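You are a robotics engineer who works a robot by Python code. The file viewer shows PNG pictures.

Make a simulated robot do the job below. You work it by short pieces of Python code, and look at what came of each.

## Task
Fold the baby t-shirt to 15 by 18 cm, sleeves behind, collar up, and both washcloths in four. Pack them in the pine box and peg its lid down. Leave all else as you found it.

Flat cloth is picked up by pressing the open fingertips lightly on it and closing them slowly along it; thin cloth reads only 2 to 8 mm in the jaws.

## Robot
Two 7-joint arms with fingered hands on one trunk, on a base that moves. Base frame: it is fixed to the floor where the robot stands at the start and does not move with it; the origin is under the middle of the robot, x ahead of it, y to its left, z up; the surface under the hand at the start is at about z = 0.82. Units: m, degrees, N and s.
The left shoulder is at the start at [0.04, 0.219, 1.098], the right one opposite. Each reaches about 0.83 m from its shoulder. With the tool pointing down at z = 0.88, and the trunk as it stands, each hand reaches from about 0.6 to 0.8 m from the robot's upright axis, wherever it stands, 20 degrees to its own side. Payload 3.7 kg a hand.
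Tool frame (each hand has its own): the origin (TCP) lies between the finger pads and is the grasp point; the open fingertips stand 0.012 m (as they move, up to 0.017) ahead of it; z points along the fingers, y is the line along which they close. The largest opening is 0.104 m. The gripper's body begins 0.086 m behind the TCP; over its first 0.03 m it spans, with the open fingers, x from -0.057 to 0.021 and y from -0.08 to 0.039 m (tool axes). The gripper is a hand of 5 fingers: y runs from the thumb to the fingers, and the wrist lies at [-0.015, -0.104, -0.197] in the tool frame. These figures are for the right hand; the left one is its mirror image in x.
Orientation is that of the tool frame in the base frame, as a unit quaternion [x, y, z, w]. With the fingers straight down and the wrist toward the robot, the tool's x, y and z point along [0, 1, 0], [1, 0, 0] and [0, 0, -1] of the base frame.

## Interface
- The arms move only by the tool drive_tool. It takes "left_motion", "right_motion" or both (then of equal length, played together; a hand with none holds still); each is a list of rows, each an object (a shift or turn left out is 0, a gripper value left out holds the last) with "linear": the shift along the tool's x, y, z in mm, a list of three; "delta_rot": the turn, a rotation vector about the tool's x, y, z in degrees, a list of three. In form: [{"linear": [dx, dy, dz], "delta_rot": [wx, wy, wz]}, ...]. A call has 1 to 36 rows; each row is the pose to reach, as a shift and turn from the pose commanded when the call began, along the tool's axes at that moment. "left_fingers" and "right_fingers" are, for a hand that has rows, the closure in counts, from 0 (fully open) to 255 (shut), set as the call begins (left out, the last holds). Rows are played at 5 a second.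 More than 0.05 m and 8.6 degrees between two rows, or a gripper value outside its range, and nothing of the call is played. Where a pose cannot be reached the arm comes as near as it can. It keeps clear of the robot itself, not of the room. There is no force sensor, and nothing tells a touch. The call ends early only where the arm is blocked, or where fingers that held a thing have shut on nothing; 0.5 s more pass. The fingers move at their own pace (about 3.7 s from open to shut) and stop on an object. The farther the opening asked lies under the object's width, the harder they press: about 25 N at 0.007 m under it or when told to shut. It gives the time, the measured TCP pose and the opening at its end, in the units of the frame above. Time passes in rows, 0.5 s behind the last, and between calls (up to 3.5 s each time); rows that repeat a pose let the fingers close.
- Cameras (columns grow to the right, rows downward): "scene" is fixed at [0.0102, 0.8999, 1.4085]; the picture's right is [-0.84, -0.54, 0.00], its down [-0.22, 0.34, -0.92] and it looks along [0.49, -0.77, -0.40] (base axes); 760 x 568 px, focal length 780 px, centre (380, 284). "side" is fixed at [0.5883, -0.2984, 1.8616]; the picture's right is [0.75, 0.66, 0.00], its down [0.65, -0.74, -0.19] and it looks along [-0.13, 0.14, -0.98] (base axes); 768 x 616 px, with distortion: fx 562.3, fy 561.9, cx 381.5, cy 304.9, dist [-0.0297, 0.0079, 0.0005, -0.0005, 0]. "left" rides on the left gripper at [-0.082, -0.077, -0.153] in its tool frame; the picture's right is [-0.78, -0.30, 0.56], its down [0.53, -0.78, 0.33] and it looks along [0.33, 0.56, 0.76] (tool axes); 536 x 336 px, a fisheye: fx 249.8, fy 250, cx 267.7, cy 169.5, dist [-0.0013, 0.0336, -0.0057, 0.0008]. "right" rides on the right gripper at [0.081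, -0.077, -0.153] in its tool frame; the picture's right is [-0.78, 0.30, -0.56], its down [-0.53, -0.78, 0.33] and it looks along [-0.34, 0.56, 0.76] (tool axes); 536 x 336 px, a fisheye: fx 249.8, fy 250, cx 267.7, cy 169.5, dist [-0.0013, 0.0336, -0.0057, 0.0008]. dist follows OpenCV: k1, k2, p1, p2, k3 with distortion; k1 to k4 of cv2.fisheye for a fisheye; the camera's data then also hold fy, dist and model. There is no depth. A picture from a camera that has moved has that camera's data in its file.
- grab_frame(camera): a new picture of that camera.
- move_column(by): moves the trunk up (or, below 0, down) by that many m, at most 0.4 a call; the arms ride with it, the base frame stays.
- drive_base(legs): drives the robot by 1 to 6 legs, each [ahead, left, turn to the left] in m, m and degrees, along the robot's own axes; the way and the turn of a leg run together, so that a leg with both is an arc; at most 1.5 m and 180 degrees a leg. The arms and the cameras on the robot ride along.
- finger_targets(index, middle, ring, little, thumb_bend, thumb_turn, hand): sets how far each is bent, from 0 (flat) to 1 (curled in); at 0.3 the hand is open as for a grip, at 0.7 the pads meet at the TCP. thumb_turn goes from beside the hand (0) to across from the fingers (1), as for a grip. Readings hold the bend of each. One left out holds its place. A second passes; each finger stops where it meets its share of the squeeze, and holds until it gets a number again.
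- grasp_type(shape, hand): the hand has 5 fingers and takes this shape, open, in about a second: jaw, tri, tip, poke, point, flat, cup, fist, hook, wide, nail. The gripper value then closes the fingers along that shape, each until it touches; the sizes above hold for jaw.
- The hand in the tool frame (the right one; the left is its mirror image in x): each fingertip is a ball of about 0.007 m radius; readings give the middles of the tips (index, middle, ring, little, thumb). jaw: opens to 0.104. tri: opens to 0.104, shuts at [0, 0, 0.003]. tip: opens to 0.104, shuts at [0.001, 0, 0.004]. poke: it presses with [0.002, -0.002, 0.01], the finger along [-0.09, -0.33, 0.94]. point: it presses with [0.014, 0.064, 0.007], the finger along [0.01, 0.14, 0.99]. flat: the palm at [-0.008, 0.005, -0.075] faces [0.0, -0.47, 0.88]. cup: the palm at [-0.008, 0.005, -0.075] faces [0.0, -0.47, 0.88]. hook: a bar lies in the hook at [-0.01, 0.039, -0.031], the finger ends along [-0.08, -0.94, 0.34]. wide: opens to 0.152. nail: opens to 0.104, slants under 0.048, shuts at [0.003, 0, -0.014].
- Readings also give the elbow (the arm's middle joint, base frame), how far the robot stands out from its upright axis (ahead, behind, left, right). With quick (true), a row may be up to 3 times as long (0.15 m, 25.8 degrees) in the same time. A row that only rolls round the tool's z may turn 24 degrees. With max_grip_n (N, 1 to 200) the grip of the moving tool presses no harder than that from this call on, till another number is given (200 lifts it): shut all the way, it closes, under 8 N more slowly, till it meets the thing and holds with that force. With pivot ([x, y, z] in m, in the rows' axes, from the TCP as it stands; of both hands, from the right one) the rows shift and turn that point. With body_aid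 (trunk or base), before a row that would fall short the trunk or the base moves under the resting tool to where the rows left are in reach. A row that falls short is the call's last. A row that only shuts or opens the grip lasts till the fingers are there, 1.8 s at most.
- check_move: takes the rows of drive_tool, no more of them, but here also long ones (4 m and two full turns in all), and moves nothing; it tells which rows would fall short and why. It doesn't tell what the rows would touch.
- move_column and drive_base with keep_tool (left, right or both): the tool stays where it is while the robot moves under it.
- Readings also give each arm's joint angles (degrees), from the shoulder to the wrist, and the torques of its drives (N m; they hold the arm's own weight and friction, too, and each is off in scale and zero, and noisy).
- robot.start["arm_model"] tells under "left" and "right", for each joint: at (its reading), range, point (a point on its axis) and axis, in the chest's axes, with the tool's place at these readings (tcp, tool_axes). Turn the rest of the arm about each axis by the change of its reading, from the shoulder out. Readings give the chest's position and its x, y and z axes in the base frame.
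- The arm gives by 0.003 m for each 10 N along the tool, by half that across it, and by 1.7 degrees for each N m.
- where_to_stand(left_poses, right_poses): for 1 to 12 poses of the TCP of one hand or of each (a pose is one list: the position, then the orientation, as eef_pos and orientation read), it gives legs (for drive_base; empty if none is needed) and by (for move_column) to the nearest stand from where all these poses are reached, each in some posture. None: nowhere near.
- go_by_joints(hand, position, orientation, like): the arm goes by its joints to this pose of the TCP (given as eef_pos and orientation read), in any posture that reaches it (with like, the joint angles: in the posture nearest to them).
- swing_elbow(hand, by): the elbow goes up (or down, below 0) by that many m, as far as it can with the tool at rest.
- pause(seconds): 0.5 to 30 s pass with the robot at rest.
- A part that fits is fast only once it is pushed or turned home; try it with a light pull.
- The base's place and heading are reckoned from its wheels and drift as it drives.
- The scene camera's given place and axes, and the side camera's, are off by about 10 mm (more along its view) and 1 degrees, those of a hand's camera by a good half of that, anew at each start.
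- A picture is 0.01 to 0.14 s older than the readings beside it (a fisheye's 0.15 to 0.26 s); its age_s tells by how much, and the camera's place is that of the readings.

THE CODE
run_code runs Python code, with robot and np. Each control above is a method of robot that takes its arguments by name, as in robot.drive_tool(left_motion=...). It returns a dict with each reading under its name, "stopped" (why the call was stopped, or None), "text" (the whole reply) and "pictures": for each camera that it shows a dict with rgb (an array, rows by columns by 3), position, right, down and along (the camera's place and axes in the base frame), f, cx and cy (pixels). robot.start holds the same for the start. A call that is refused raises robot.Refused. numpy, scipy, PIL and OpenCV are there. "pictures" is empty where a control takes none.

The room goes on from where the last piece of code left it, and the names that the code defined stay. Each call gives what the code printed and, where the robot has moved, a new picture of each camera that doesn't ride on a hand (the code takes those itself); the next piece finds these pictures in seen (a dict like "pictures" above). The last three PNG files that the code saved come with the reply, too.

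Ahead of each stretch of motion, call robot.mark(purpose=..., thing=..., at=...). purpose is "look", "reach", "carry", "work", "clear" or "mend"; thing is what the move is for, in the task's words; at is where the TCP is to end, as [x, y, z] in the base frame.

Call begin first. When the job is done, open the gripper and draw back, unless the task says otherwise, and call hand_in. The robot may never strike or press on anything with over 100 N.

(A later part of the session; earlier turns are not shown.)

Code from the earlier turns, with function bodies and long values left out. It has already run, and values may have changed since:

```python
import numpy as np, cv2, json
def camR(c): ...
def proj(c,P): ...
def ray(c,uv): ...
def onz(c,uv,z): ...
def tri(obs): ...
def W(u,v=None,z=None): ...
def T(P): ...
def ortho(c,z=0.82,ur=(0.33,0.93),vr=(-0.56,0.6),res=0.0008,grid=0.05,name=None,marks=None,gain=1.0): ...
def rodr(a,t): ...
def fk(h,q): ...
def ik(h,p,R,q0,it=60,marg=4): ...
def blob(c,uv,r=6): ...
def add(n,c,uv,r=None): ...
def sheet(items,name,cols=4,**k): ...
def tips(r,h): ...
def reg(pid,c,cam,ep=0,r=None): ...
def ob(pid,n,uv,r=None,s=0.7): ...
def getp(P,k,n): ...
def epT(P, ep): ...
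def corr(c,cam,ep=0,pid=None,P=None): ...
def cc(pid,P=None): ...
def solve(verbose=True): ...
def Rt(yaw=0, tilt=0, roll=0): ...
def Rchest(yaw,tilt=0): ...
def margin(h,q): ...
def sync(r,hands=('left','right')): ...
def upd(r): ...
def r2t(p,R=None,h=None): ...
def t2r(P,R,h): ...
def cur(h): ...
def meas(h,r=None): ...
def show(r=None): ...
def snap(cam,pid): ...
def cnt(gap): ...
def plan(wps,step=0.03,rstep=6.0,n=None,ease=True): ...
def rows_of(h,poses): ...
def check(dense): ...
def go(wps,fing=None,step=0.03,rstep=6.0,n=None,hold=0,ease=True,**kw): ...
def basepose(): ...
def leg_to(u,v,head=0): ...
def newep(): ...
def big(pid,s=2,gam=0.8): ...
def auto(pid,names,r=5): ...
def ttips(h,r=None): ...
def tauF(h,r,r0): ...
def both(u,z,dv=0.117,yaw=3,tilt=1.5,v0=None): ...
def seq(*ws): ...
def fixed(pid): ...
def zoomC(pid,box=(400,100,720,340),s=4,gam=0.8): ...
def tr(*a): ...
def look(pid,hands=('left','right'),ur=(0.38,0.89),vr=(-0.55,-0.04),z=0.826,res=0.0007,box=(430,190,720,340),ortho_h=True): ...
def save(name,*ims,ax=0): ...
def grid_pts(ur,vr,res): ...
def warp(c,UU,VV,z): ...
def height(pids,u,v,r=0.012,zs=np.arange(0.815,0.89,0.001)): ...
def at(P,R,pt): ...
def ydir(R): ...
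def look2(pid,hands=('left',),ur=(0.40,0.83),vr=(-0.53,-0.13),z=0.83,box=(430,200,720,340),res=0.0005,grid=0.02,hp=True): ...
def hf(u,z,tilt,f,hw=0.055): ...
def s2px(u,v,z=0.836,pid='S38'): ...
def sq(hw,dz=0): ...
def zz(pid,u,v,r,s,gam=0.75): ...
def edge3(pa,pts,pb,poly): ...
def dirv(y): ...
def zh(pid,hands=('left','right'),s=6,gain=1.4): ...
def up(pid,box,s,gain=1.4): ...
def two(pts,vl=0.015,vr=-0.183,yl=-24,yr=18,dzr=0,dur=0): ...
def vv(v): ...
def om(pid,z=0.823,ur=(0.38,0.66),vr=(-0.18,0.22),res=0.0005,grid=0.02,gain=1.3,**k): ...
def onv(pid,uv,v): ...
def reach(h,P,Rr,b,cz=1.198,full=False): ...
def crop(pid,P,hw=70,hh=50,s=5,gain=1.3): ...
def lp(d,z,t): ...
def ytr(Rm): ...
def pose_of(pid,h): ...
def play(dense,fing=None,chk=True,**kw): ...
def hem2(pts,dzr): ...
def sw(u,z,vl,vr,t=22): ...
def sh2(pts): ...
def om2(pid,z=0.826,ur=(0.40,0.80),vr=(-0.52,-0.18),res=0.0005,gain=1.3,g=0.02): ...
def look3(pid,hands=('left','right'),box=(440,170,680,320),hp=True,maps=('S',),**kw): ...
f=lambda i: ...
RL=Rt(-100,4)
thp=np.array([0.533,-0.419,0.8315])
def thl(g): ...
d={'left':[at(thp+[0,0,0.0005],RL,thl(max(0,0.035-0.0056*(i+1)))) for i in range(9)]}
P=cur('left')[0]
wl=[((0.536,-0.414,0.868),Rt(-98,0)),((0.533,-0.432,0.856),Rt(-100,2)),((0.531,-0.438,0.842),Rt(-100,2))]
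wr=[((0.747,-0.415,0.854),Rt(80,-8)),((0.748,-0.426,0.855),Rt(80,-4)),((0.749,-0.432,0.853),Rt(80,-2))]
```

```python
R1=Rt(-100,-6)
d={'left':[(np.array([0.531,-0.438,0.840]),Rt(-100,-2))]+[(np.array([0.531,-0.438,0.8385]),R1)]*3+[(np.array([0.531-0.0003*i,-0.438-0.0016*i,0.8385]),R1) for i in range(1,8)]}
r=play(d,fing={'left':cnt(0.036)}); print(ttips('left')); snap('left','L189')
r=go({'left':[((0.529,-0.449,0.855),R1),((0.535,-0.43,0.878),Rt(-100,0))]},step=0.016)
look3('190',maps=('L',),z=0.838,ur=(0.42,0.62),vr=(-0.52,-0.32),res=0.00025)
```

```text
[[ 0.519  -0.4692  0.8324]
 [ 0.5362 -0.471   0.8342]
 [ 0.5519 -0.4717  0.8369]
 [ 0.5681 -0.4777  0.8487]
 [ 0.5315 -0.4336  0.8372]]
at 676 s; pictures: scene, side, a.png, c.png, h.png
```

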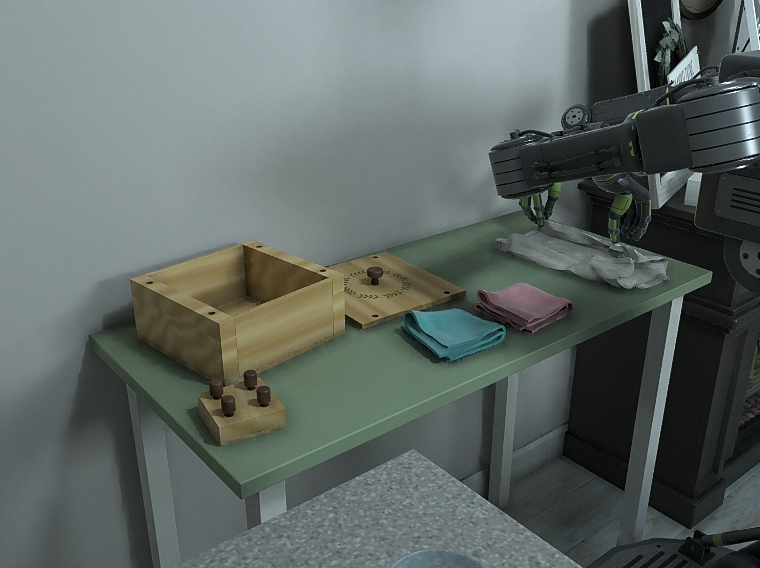

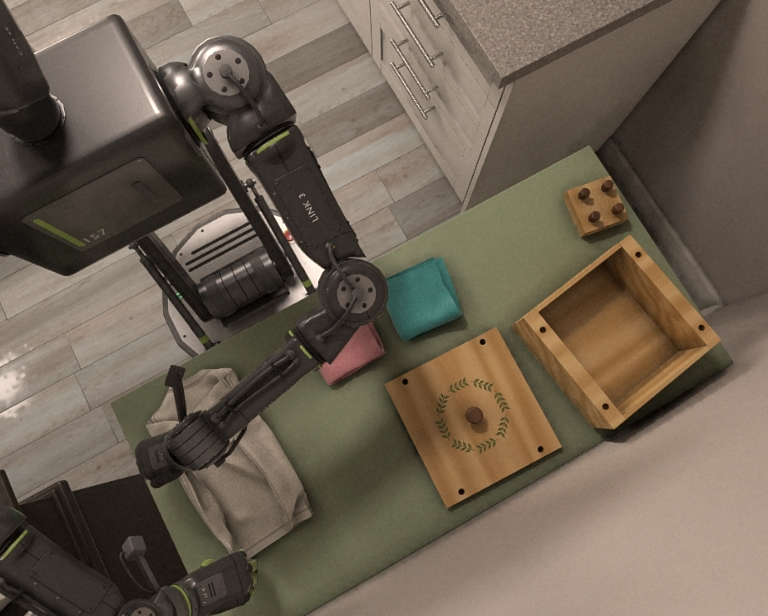

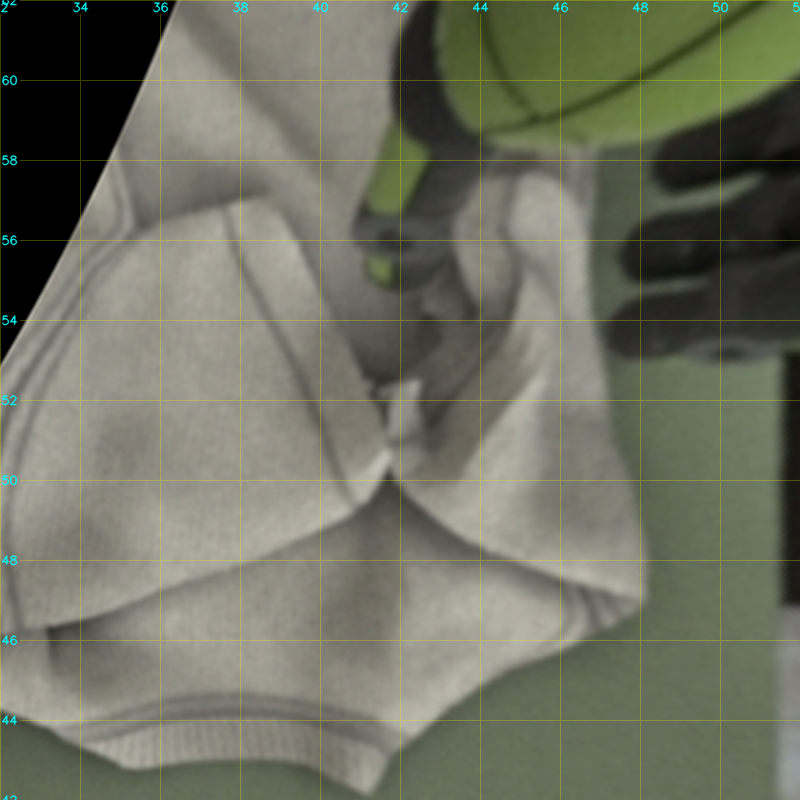

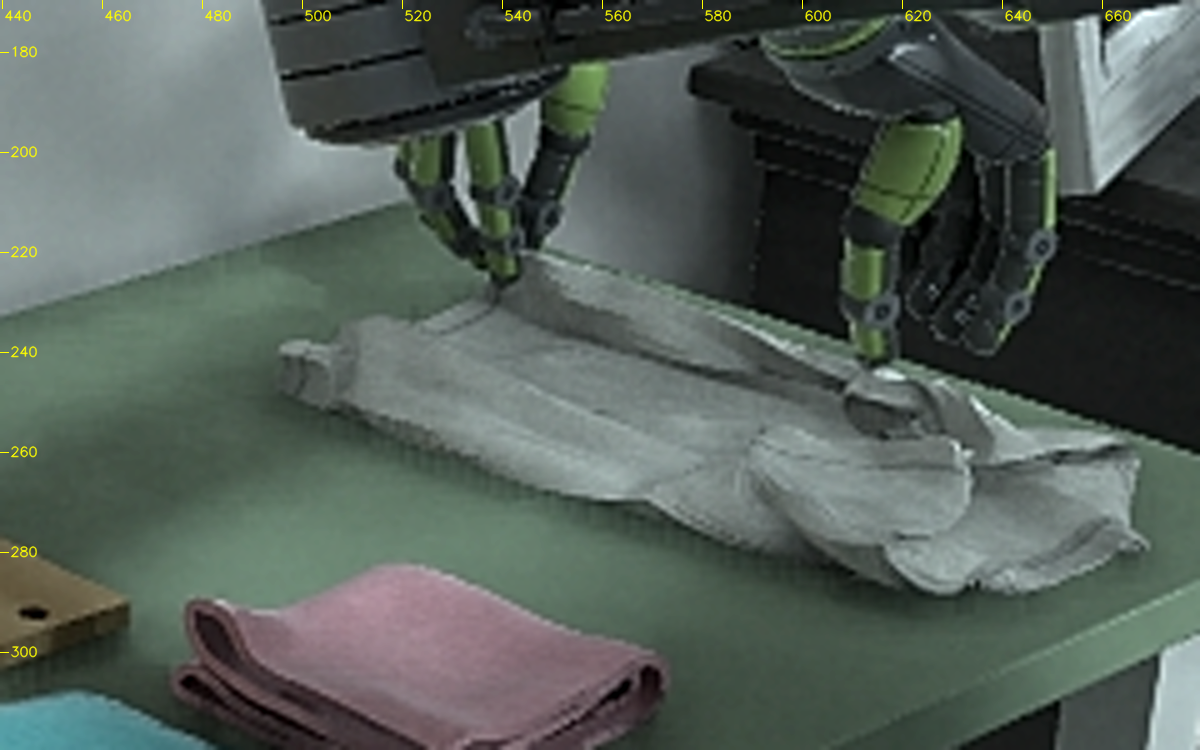

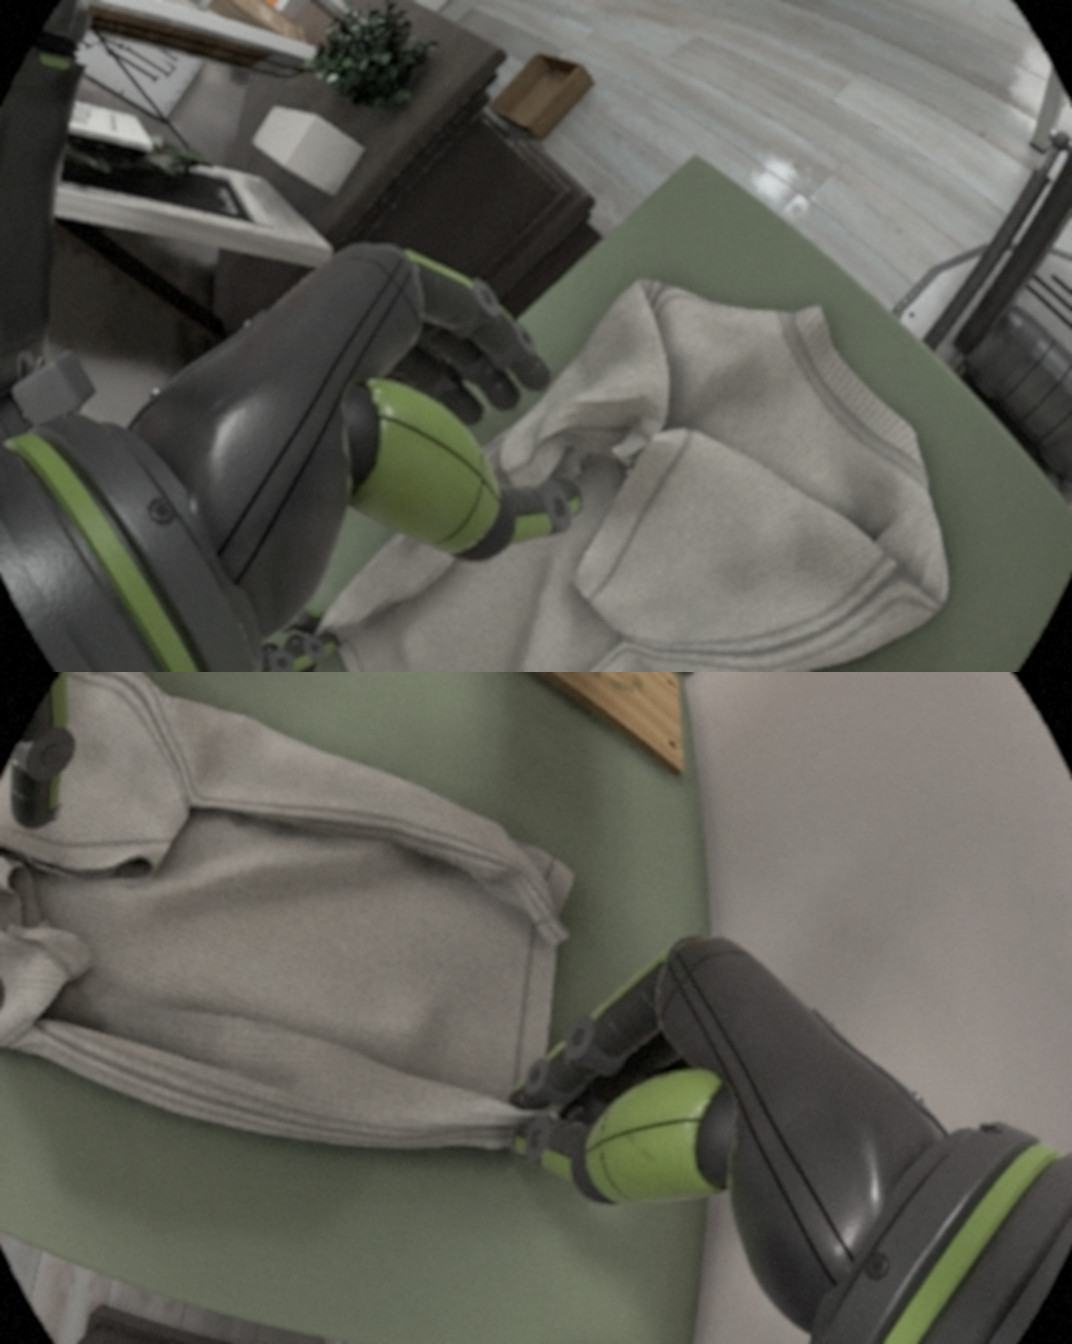

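```python
save('a.png',up('L190',(240,160,350,260),8,1.3),up('R190',(0,80,80,200),7,1.4),ax=1)
save('c.png',up('C190',(595,232,665,272),14,1.3),up('L189',(240,150,350,270),6,1.3))
```

```text
at 676 s; pictures: a.png, c.png
```

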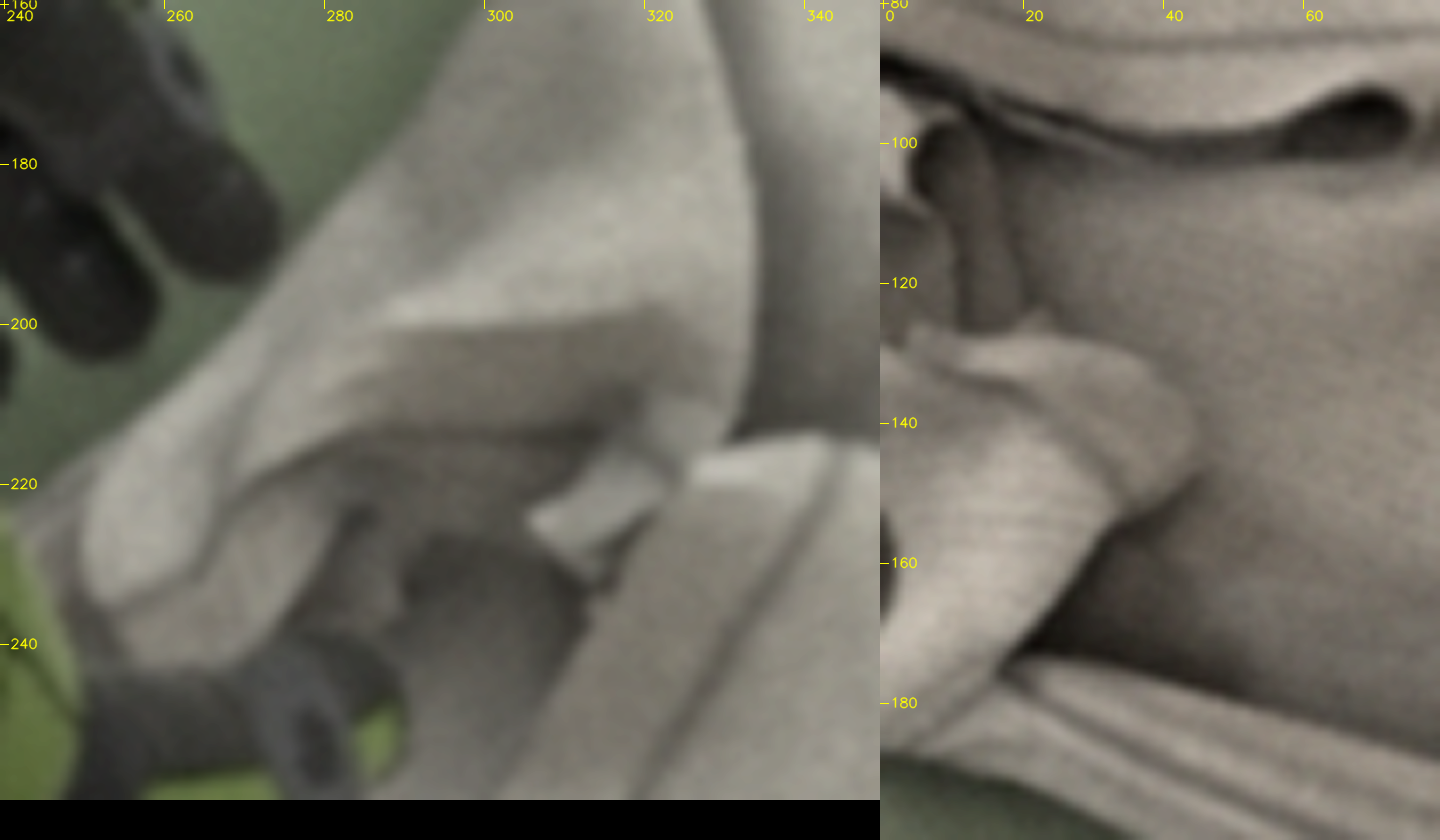

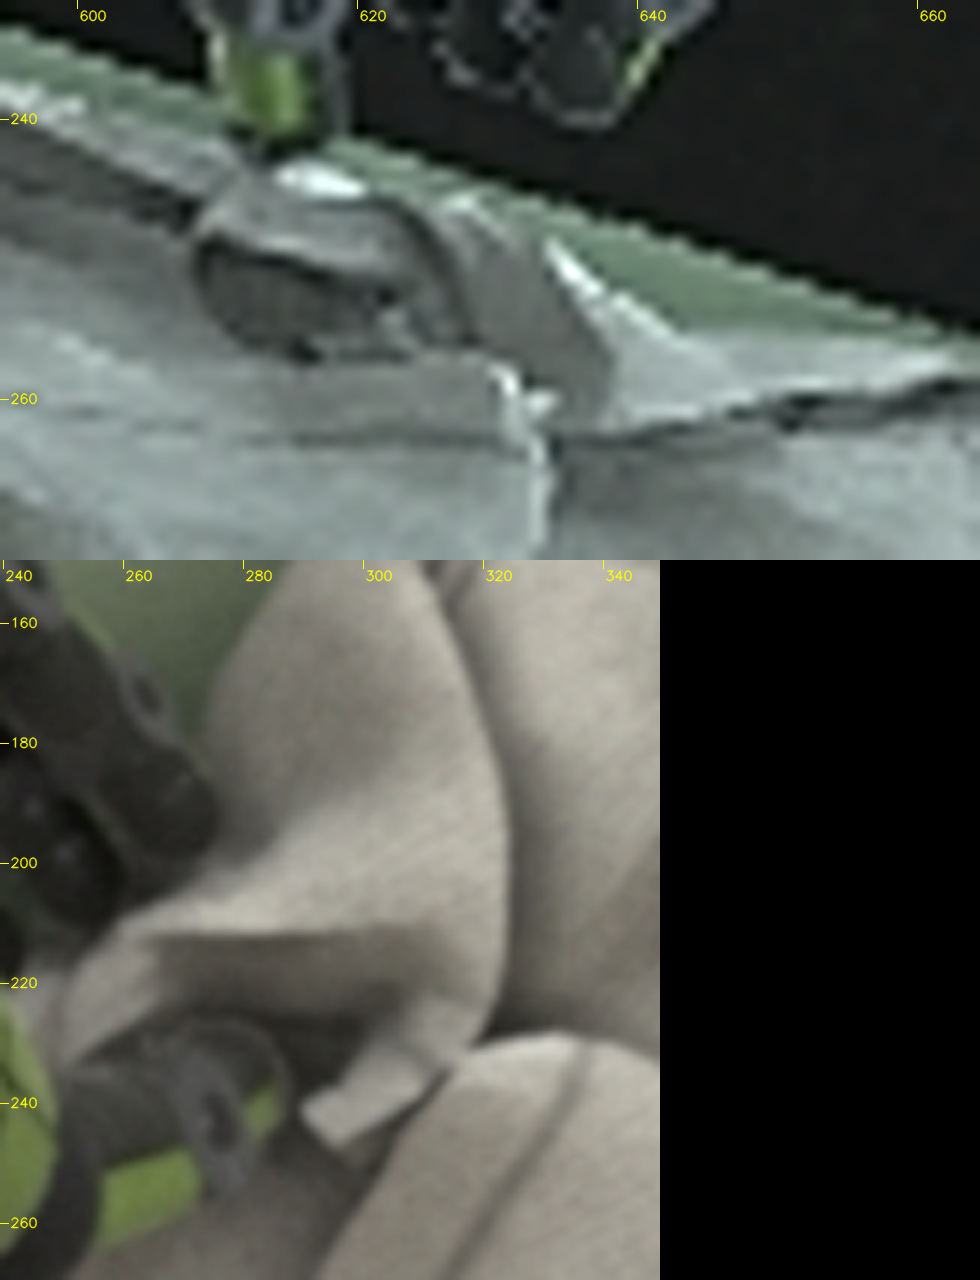

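```python
tr(('L190',(288,199)),('C190',(633.5,249)))
tr(('L190',(277,205)),('C190',(628,246)))
tr(('L190',(255,225)),('C190',(617,244)))
tr(('L190',(322,198)),('C190',(638,259)))
tr(('L190',(306,224)),('L189',(290,241)))
tr(('L190',(250,234)),('R190',(34,153)))
tr(('L190',(281,221)),('C190',(622,252)))
```

```text
[ 0.5235 -0.4487  0.8483] [[-0.3, 0.8], [0.4, -0.0]]
[ 0.5352 -0.4491  0.8509] [[-0.9, 2.3], [1.1, 0.1]]
[ 0.5647 -0.4521  0.8459] [[-0.3, 0.5], [0.3, 0.0]]
[ 0.5009 -0.4334  0.8378] [[-0.3, 1.0], [0.5, -0.0]]
[ 0.526  -0.427   0.8328] [[-0.1, -0.0], [0.1, 0.0]]
[ 0.5742 -0.4489  0.8445] [[-0.0, 0.2], [-0.2, 0.1]]
[ 0.544  -0.4424  0.8371] [[-0.5, 1.0], [0.5, 0.1]]
at 676 s; pictures: none, as the robot has not moved
```

```python
robot.mark(purpose='work',thing='baby t-shirt',at=W(0.535,-0.44,0.875).tolist())
RL=Rt(-94,0); Pl=np.array([0.534,-0.446,0.8435])
r=go({'left':[(Pl+[0,0.002,0.02],RL),(Pl,RL)]},step=0.015); print(ttips('left'))
r=play({'left':[(Pl,RL)]*8},fing={'left':255}); print(ttips('left')); snap('left','L191')
r=go({'left':[(Pl+[0.001,0,0.016],RL),(Pl+[0.003,0.008,0.032],Rt(-94,-3))]},step=0.012)
look3('192',maps=('S',))
```

```text
[[ 0.5268 -0.4721  0.8393]
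 [ 0.5429 -0.4743  0.8398]
 [ 0.5599 -0.4755  0.8428]
 [ 0.574  -0.4781  0.8557]
 [ 0.5353 -0.4218  0.8399]]
[[ 0.5273 -0.4531  0.8392]
 [ 0.5438 -0.4504  0.8388]
 [ 0.5619 -0.4497  0.844 ]
 [ 0.5763 -0.4537  0.8555]
 [ 0.5339 -0.4412  0.8399]]
at 682 s; pictures: scene, side, a.png, c.png, h.png
```

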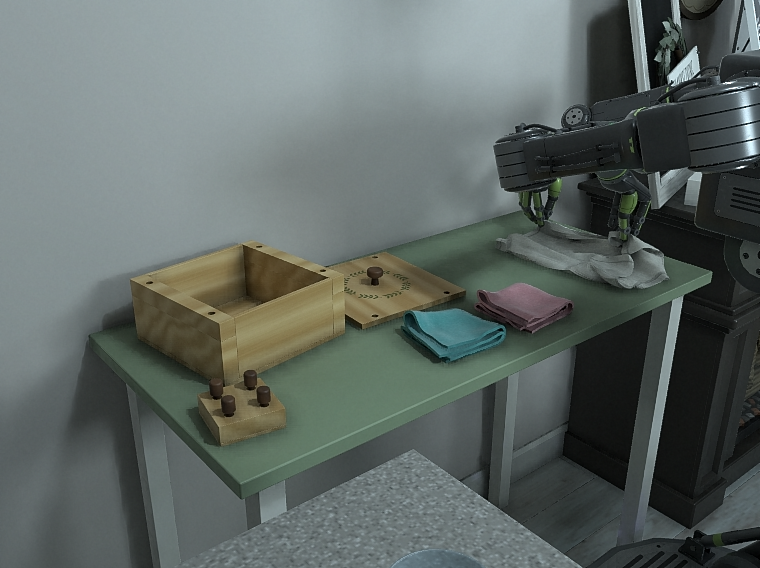

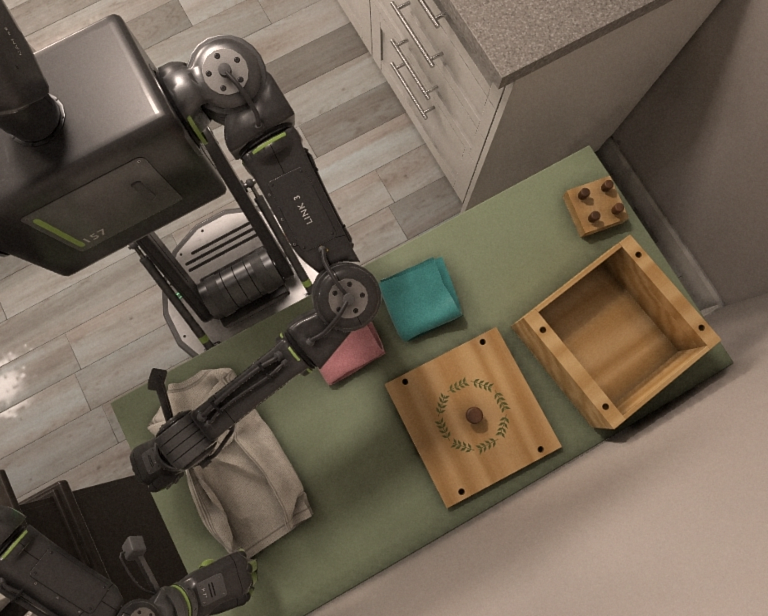

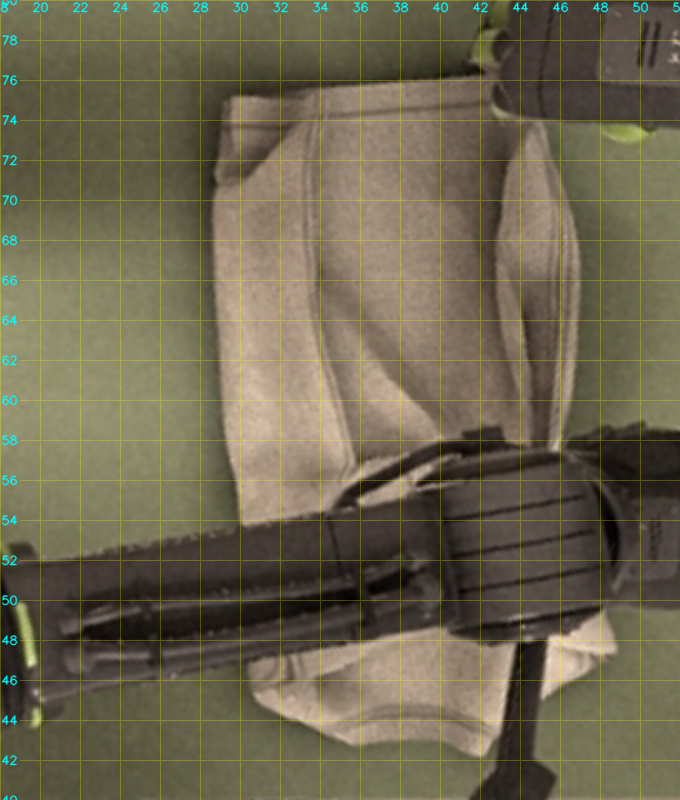

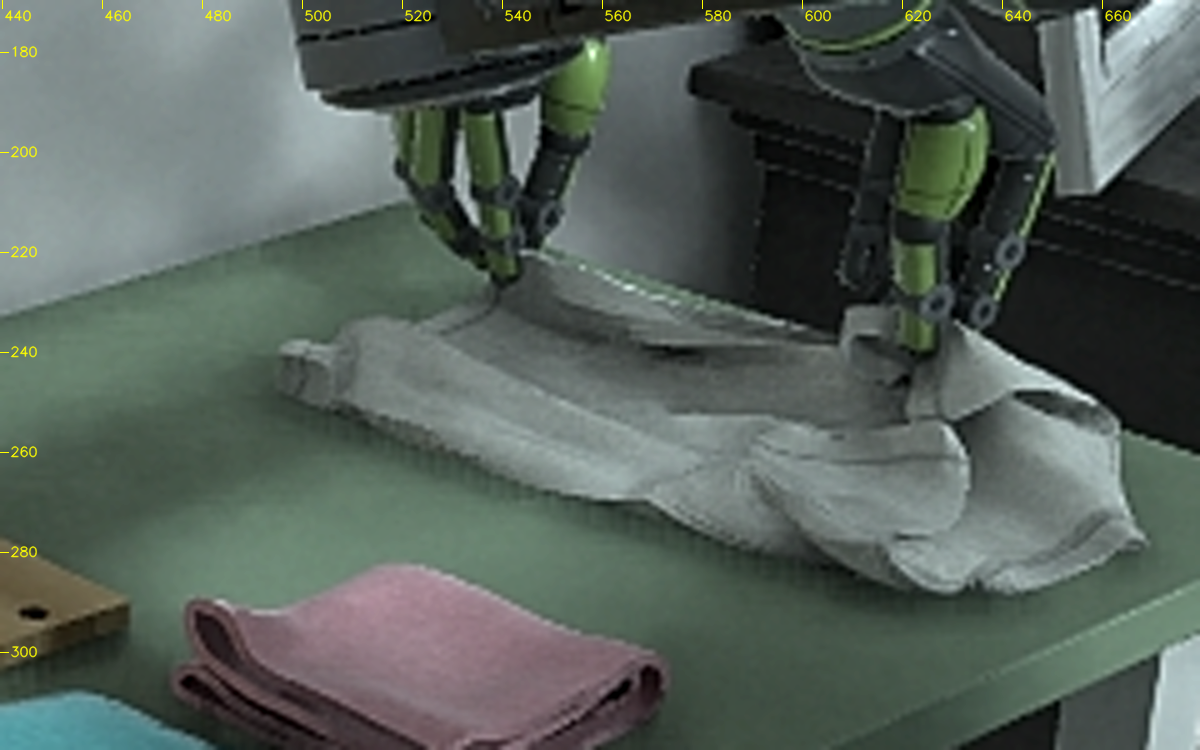

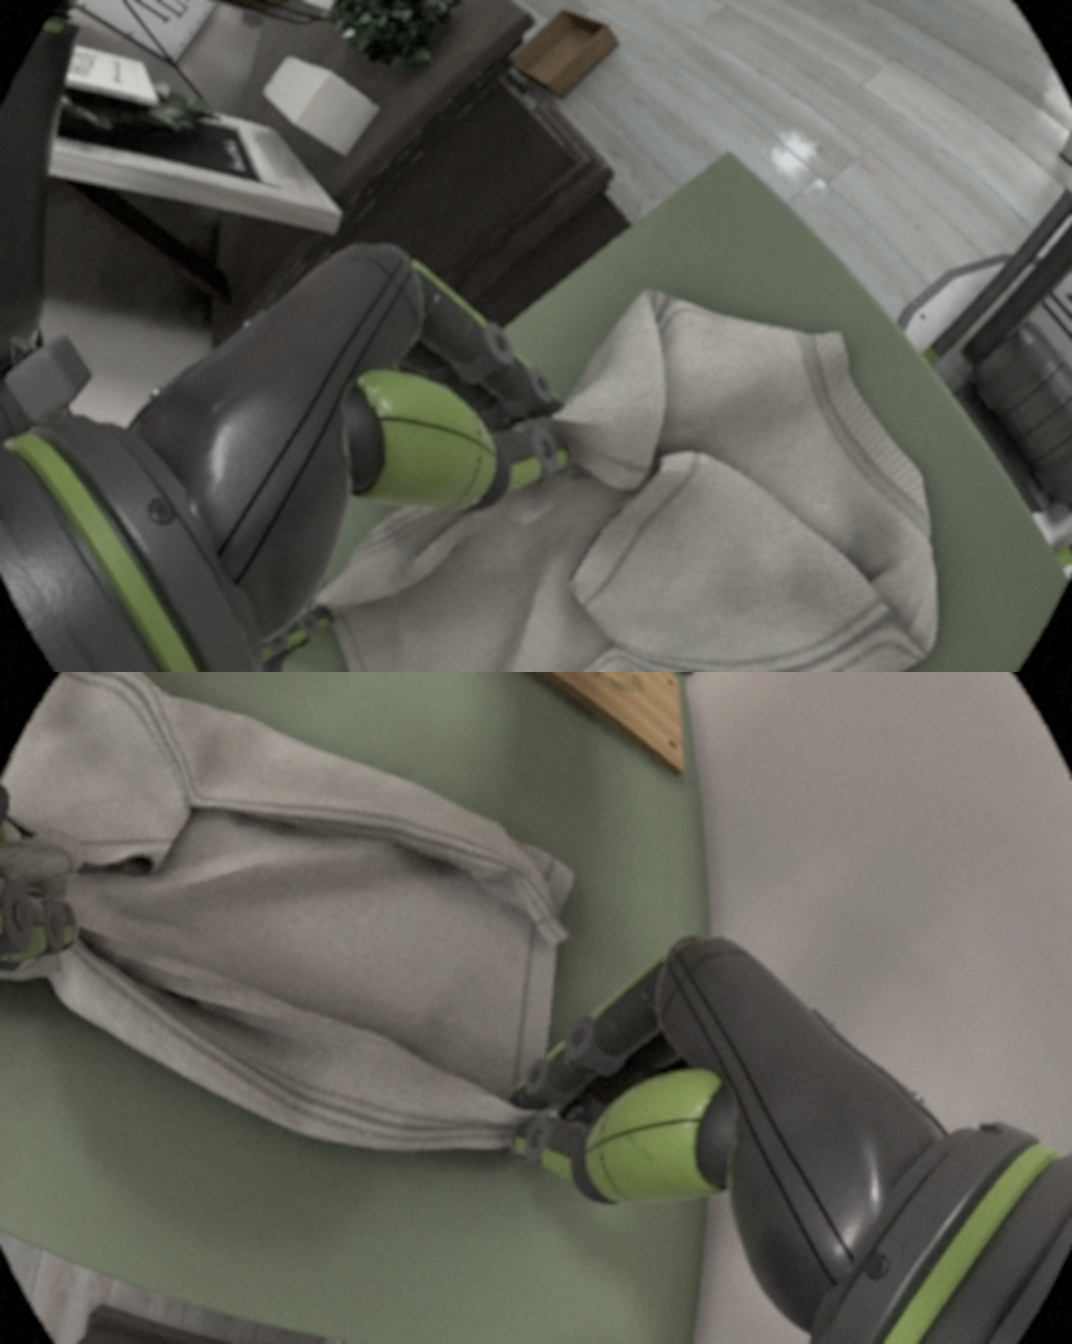

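```python
wl=[((0.534,-0.434,0.889),Rt(-94,-5)),((0.533,-0.420,0.888),Rt(-94,-8))]
wr=[((0.751,-0.430,0.864),Rt(80,-4)),((0.751,-0.420,0.862),Rt(80,-8))]
r=go({'left':wl,'right':wr},step=0.008); 
look3('193',maps=('S',))
```

```text
at 684 s; pictures: scene, side, a.png, c.png, h.png
```

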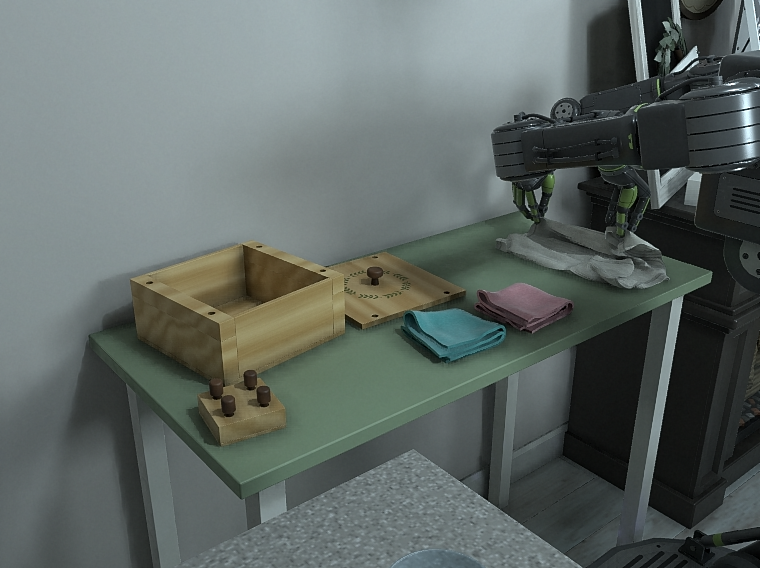

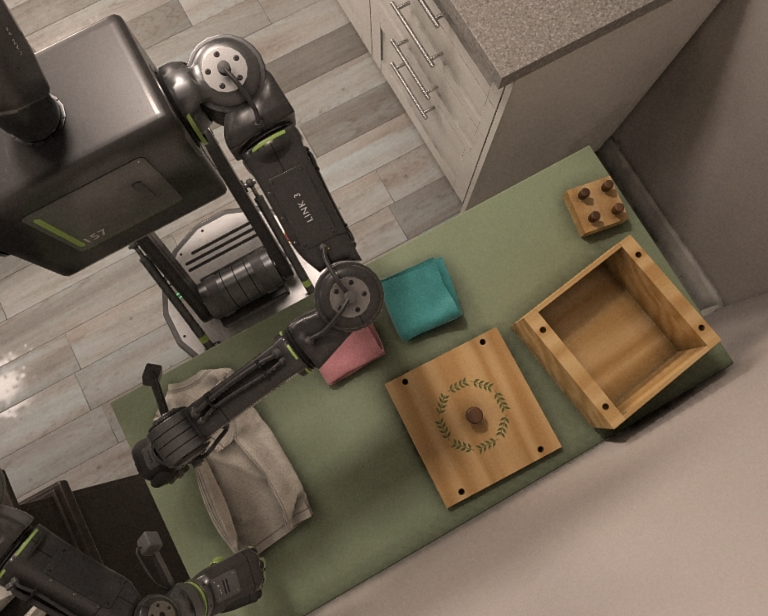

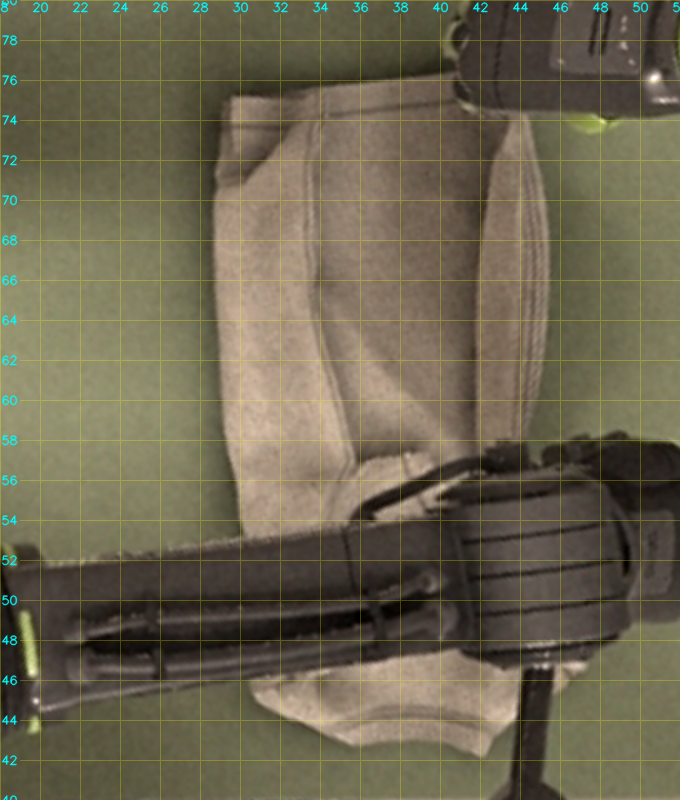

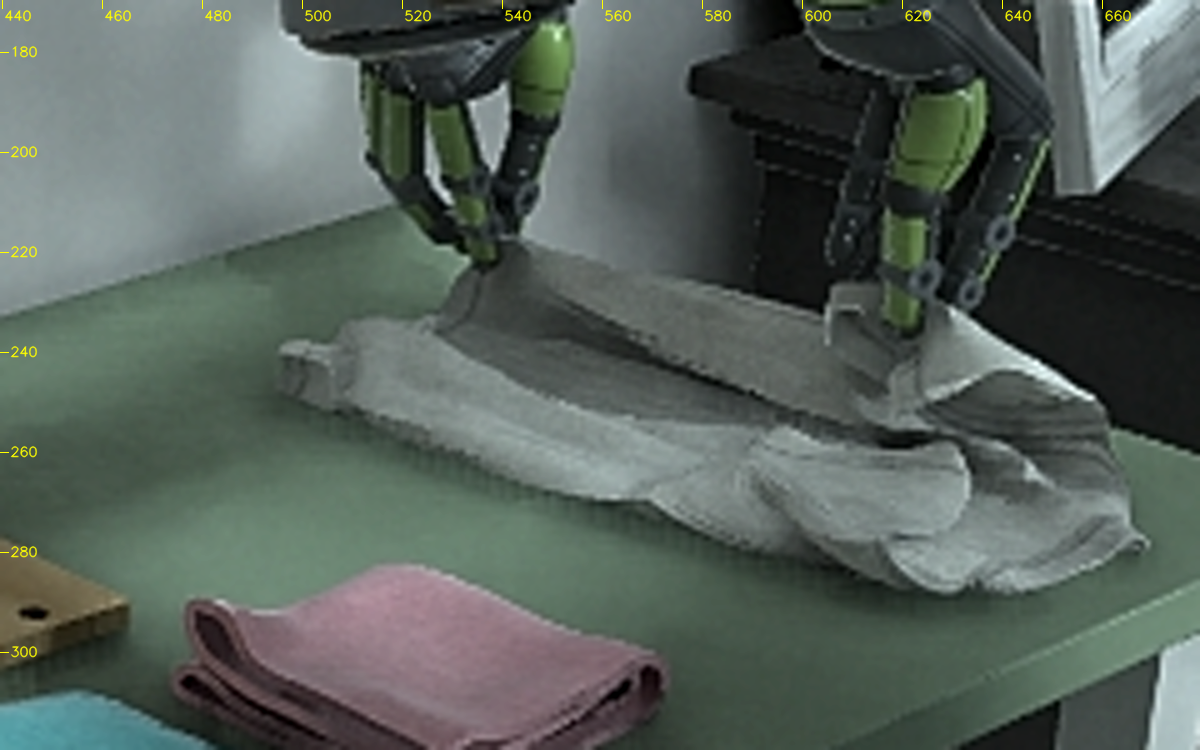

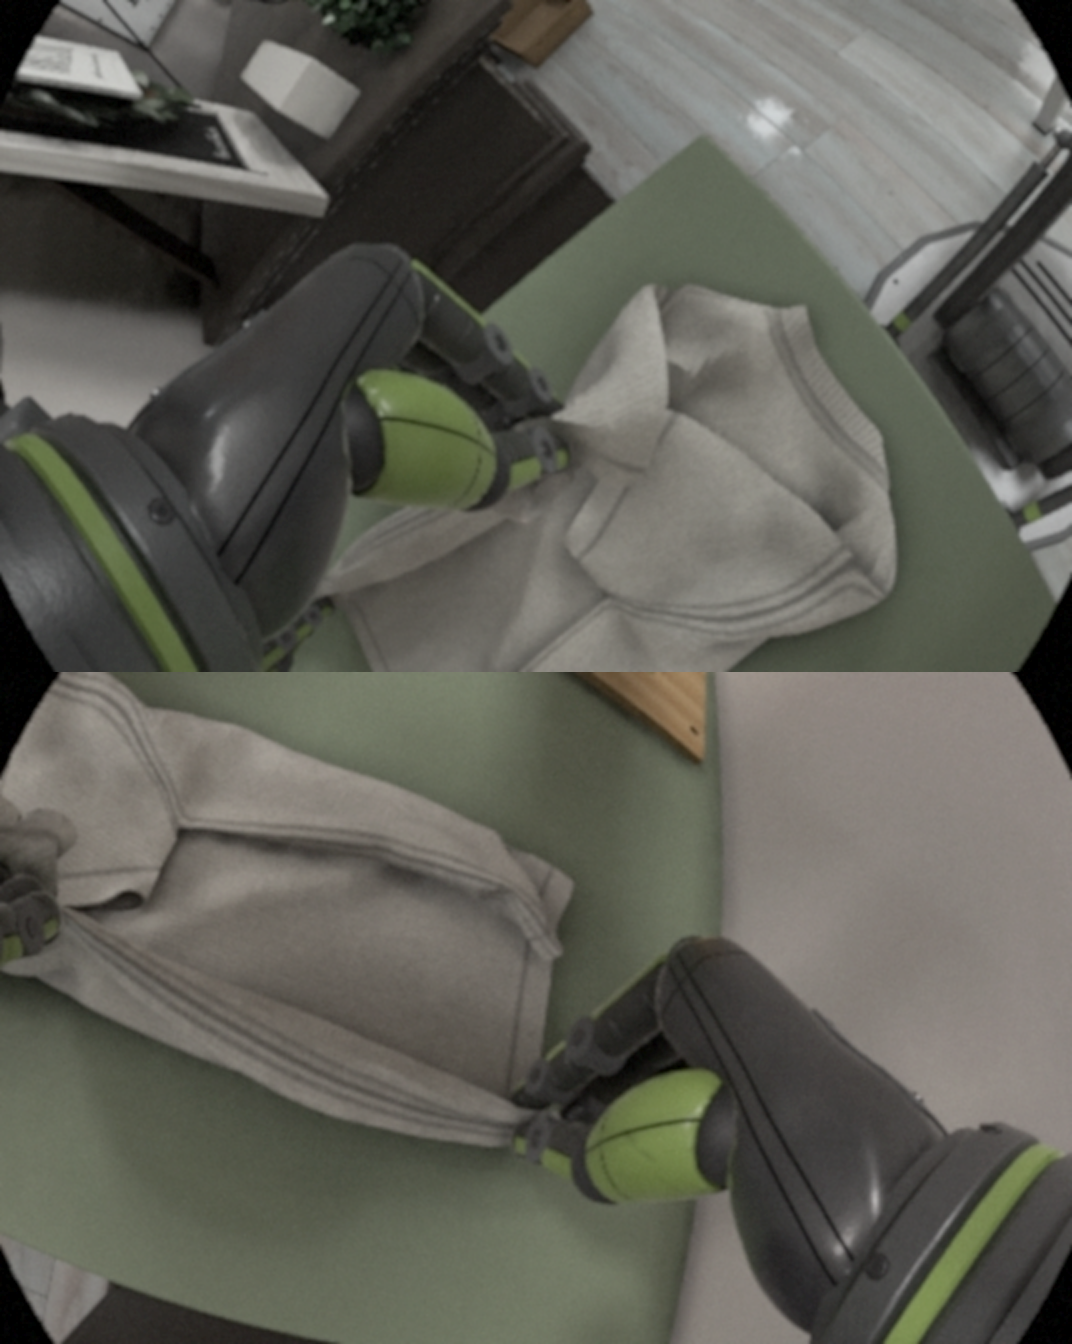

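```python
wl=[((0.533,-0.404,0.882),Rt(-94,-9)),((0.533,-0.392,0.866),Rt(-94,-10))]
wr=[((0.750,-0.408,0.858),Rt(80,-11)),((0.748,-0.398,0.850),Rt(80,-15))]
r=go({'left':wl,'right':wr},step=0.008); 
look3('194',maps=('S','L','R'),z=0.83,res=0.0006)
```

```text
at 686 s; pictures: scene, side, a.png, c.png, h.png
```

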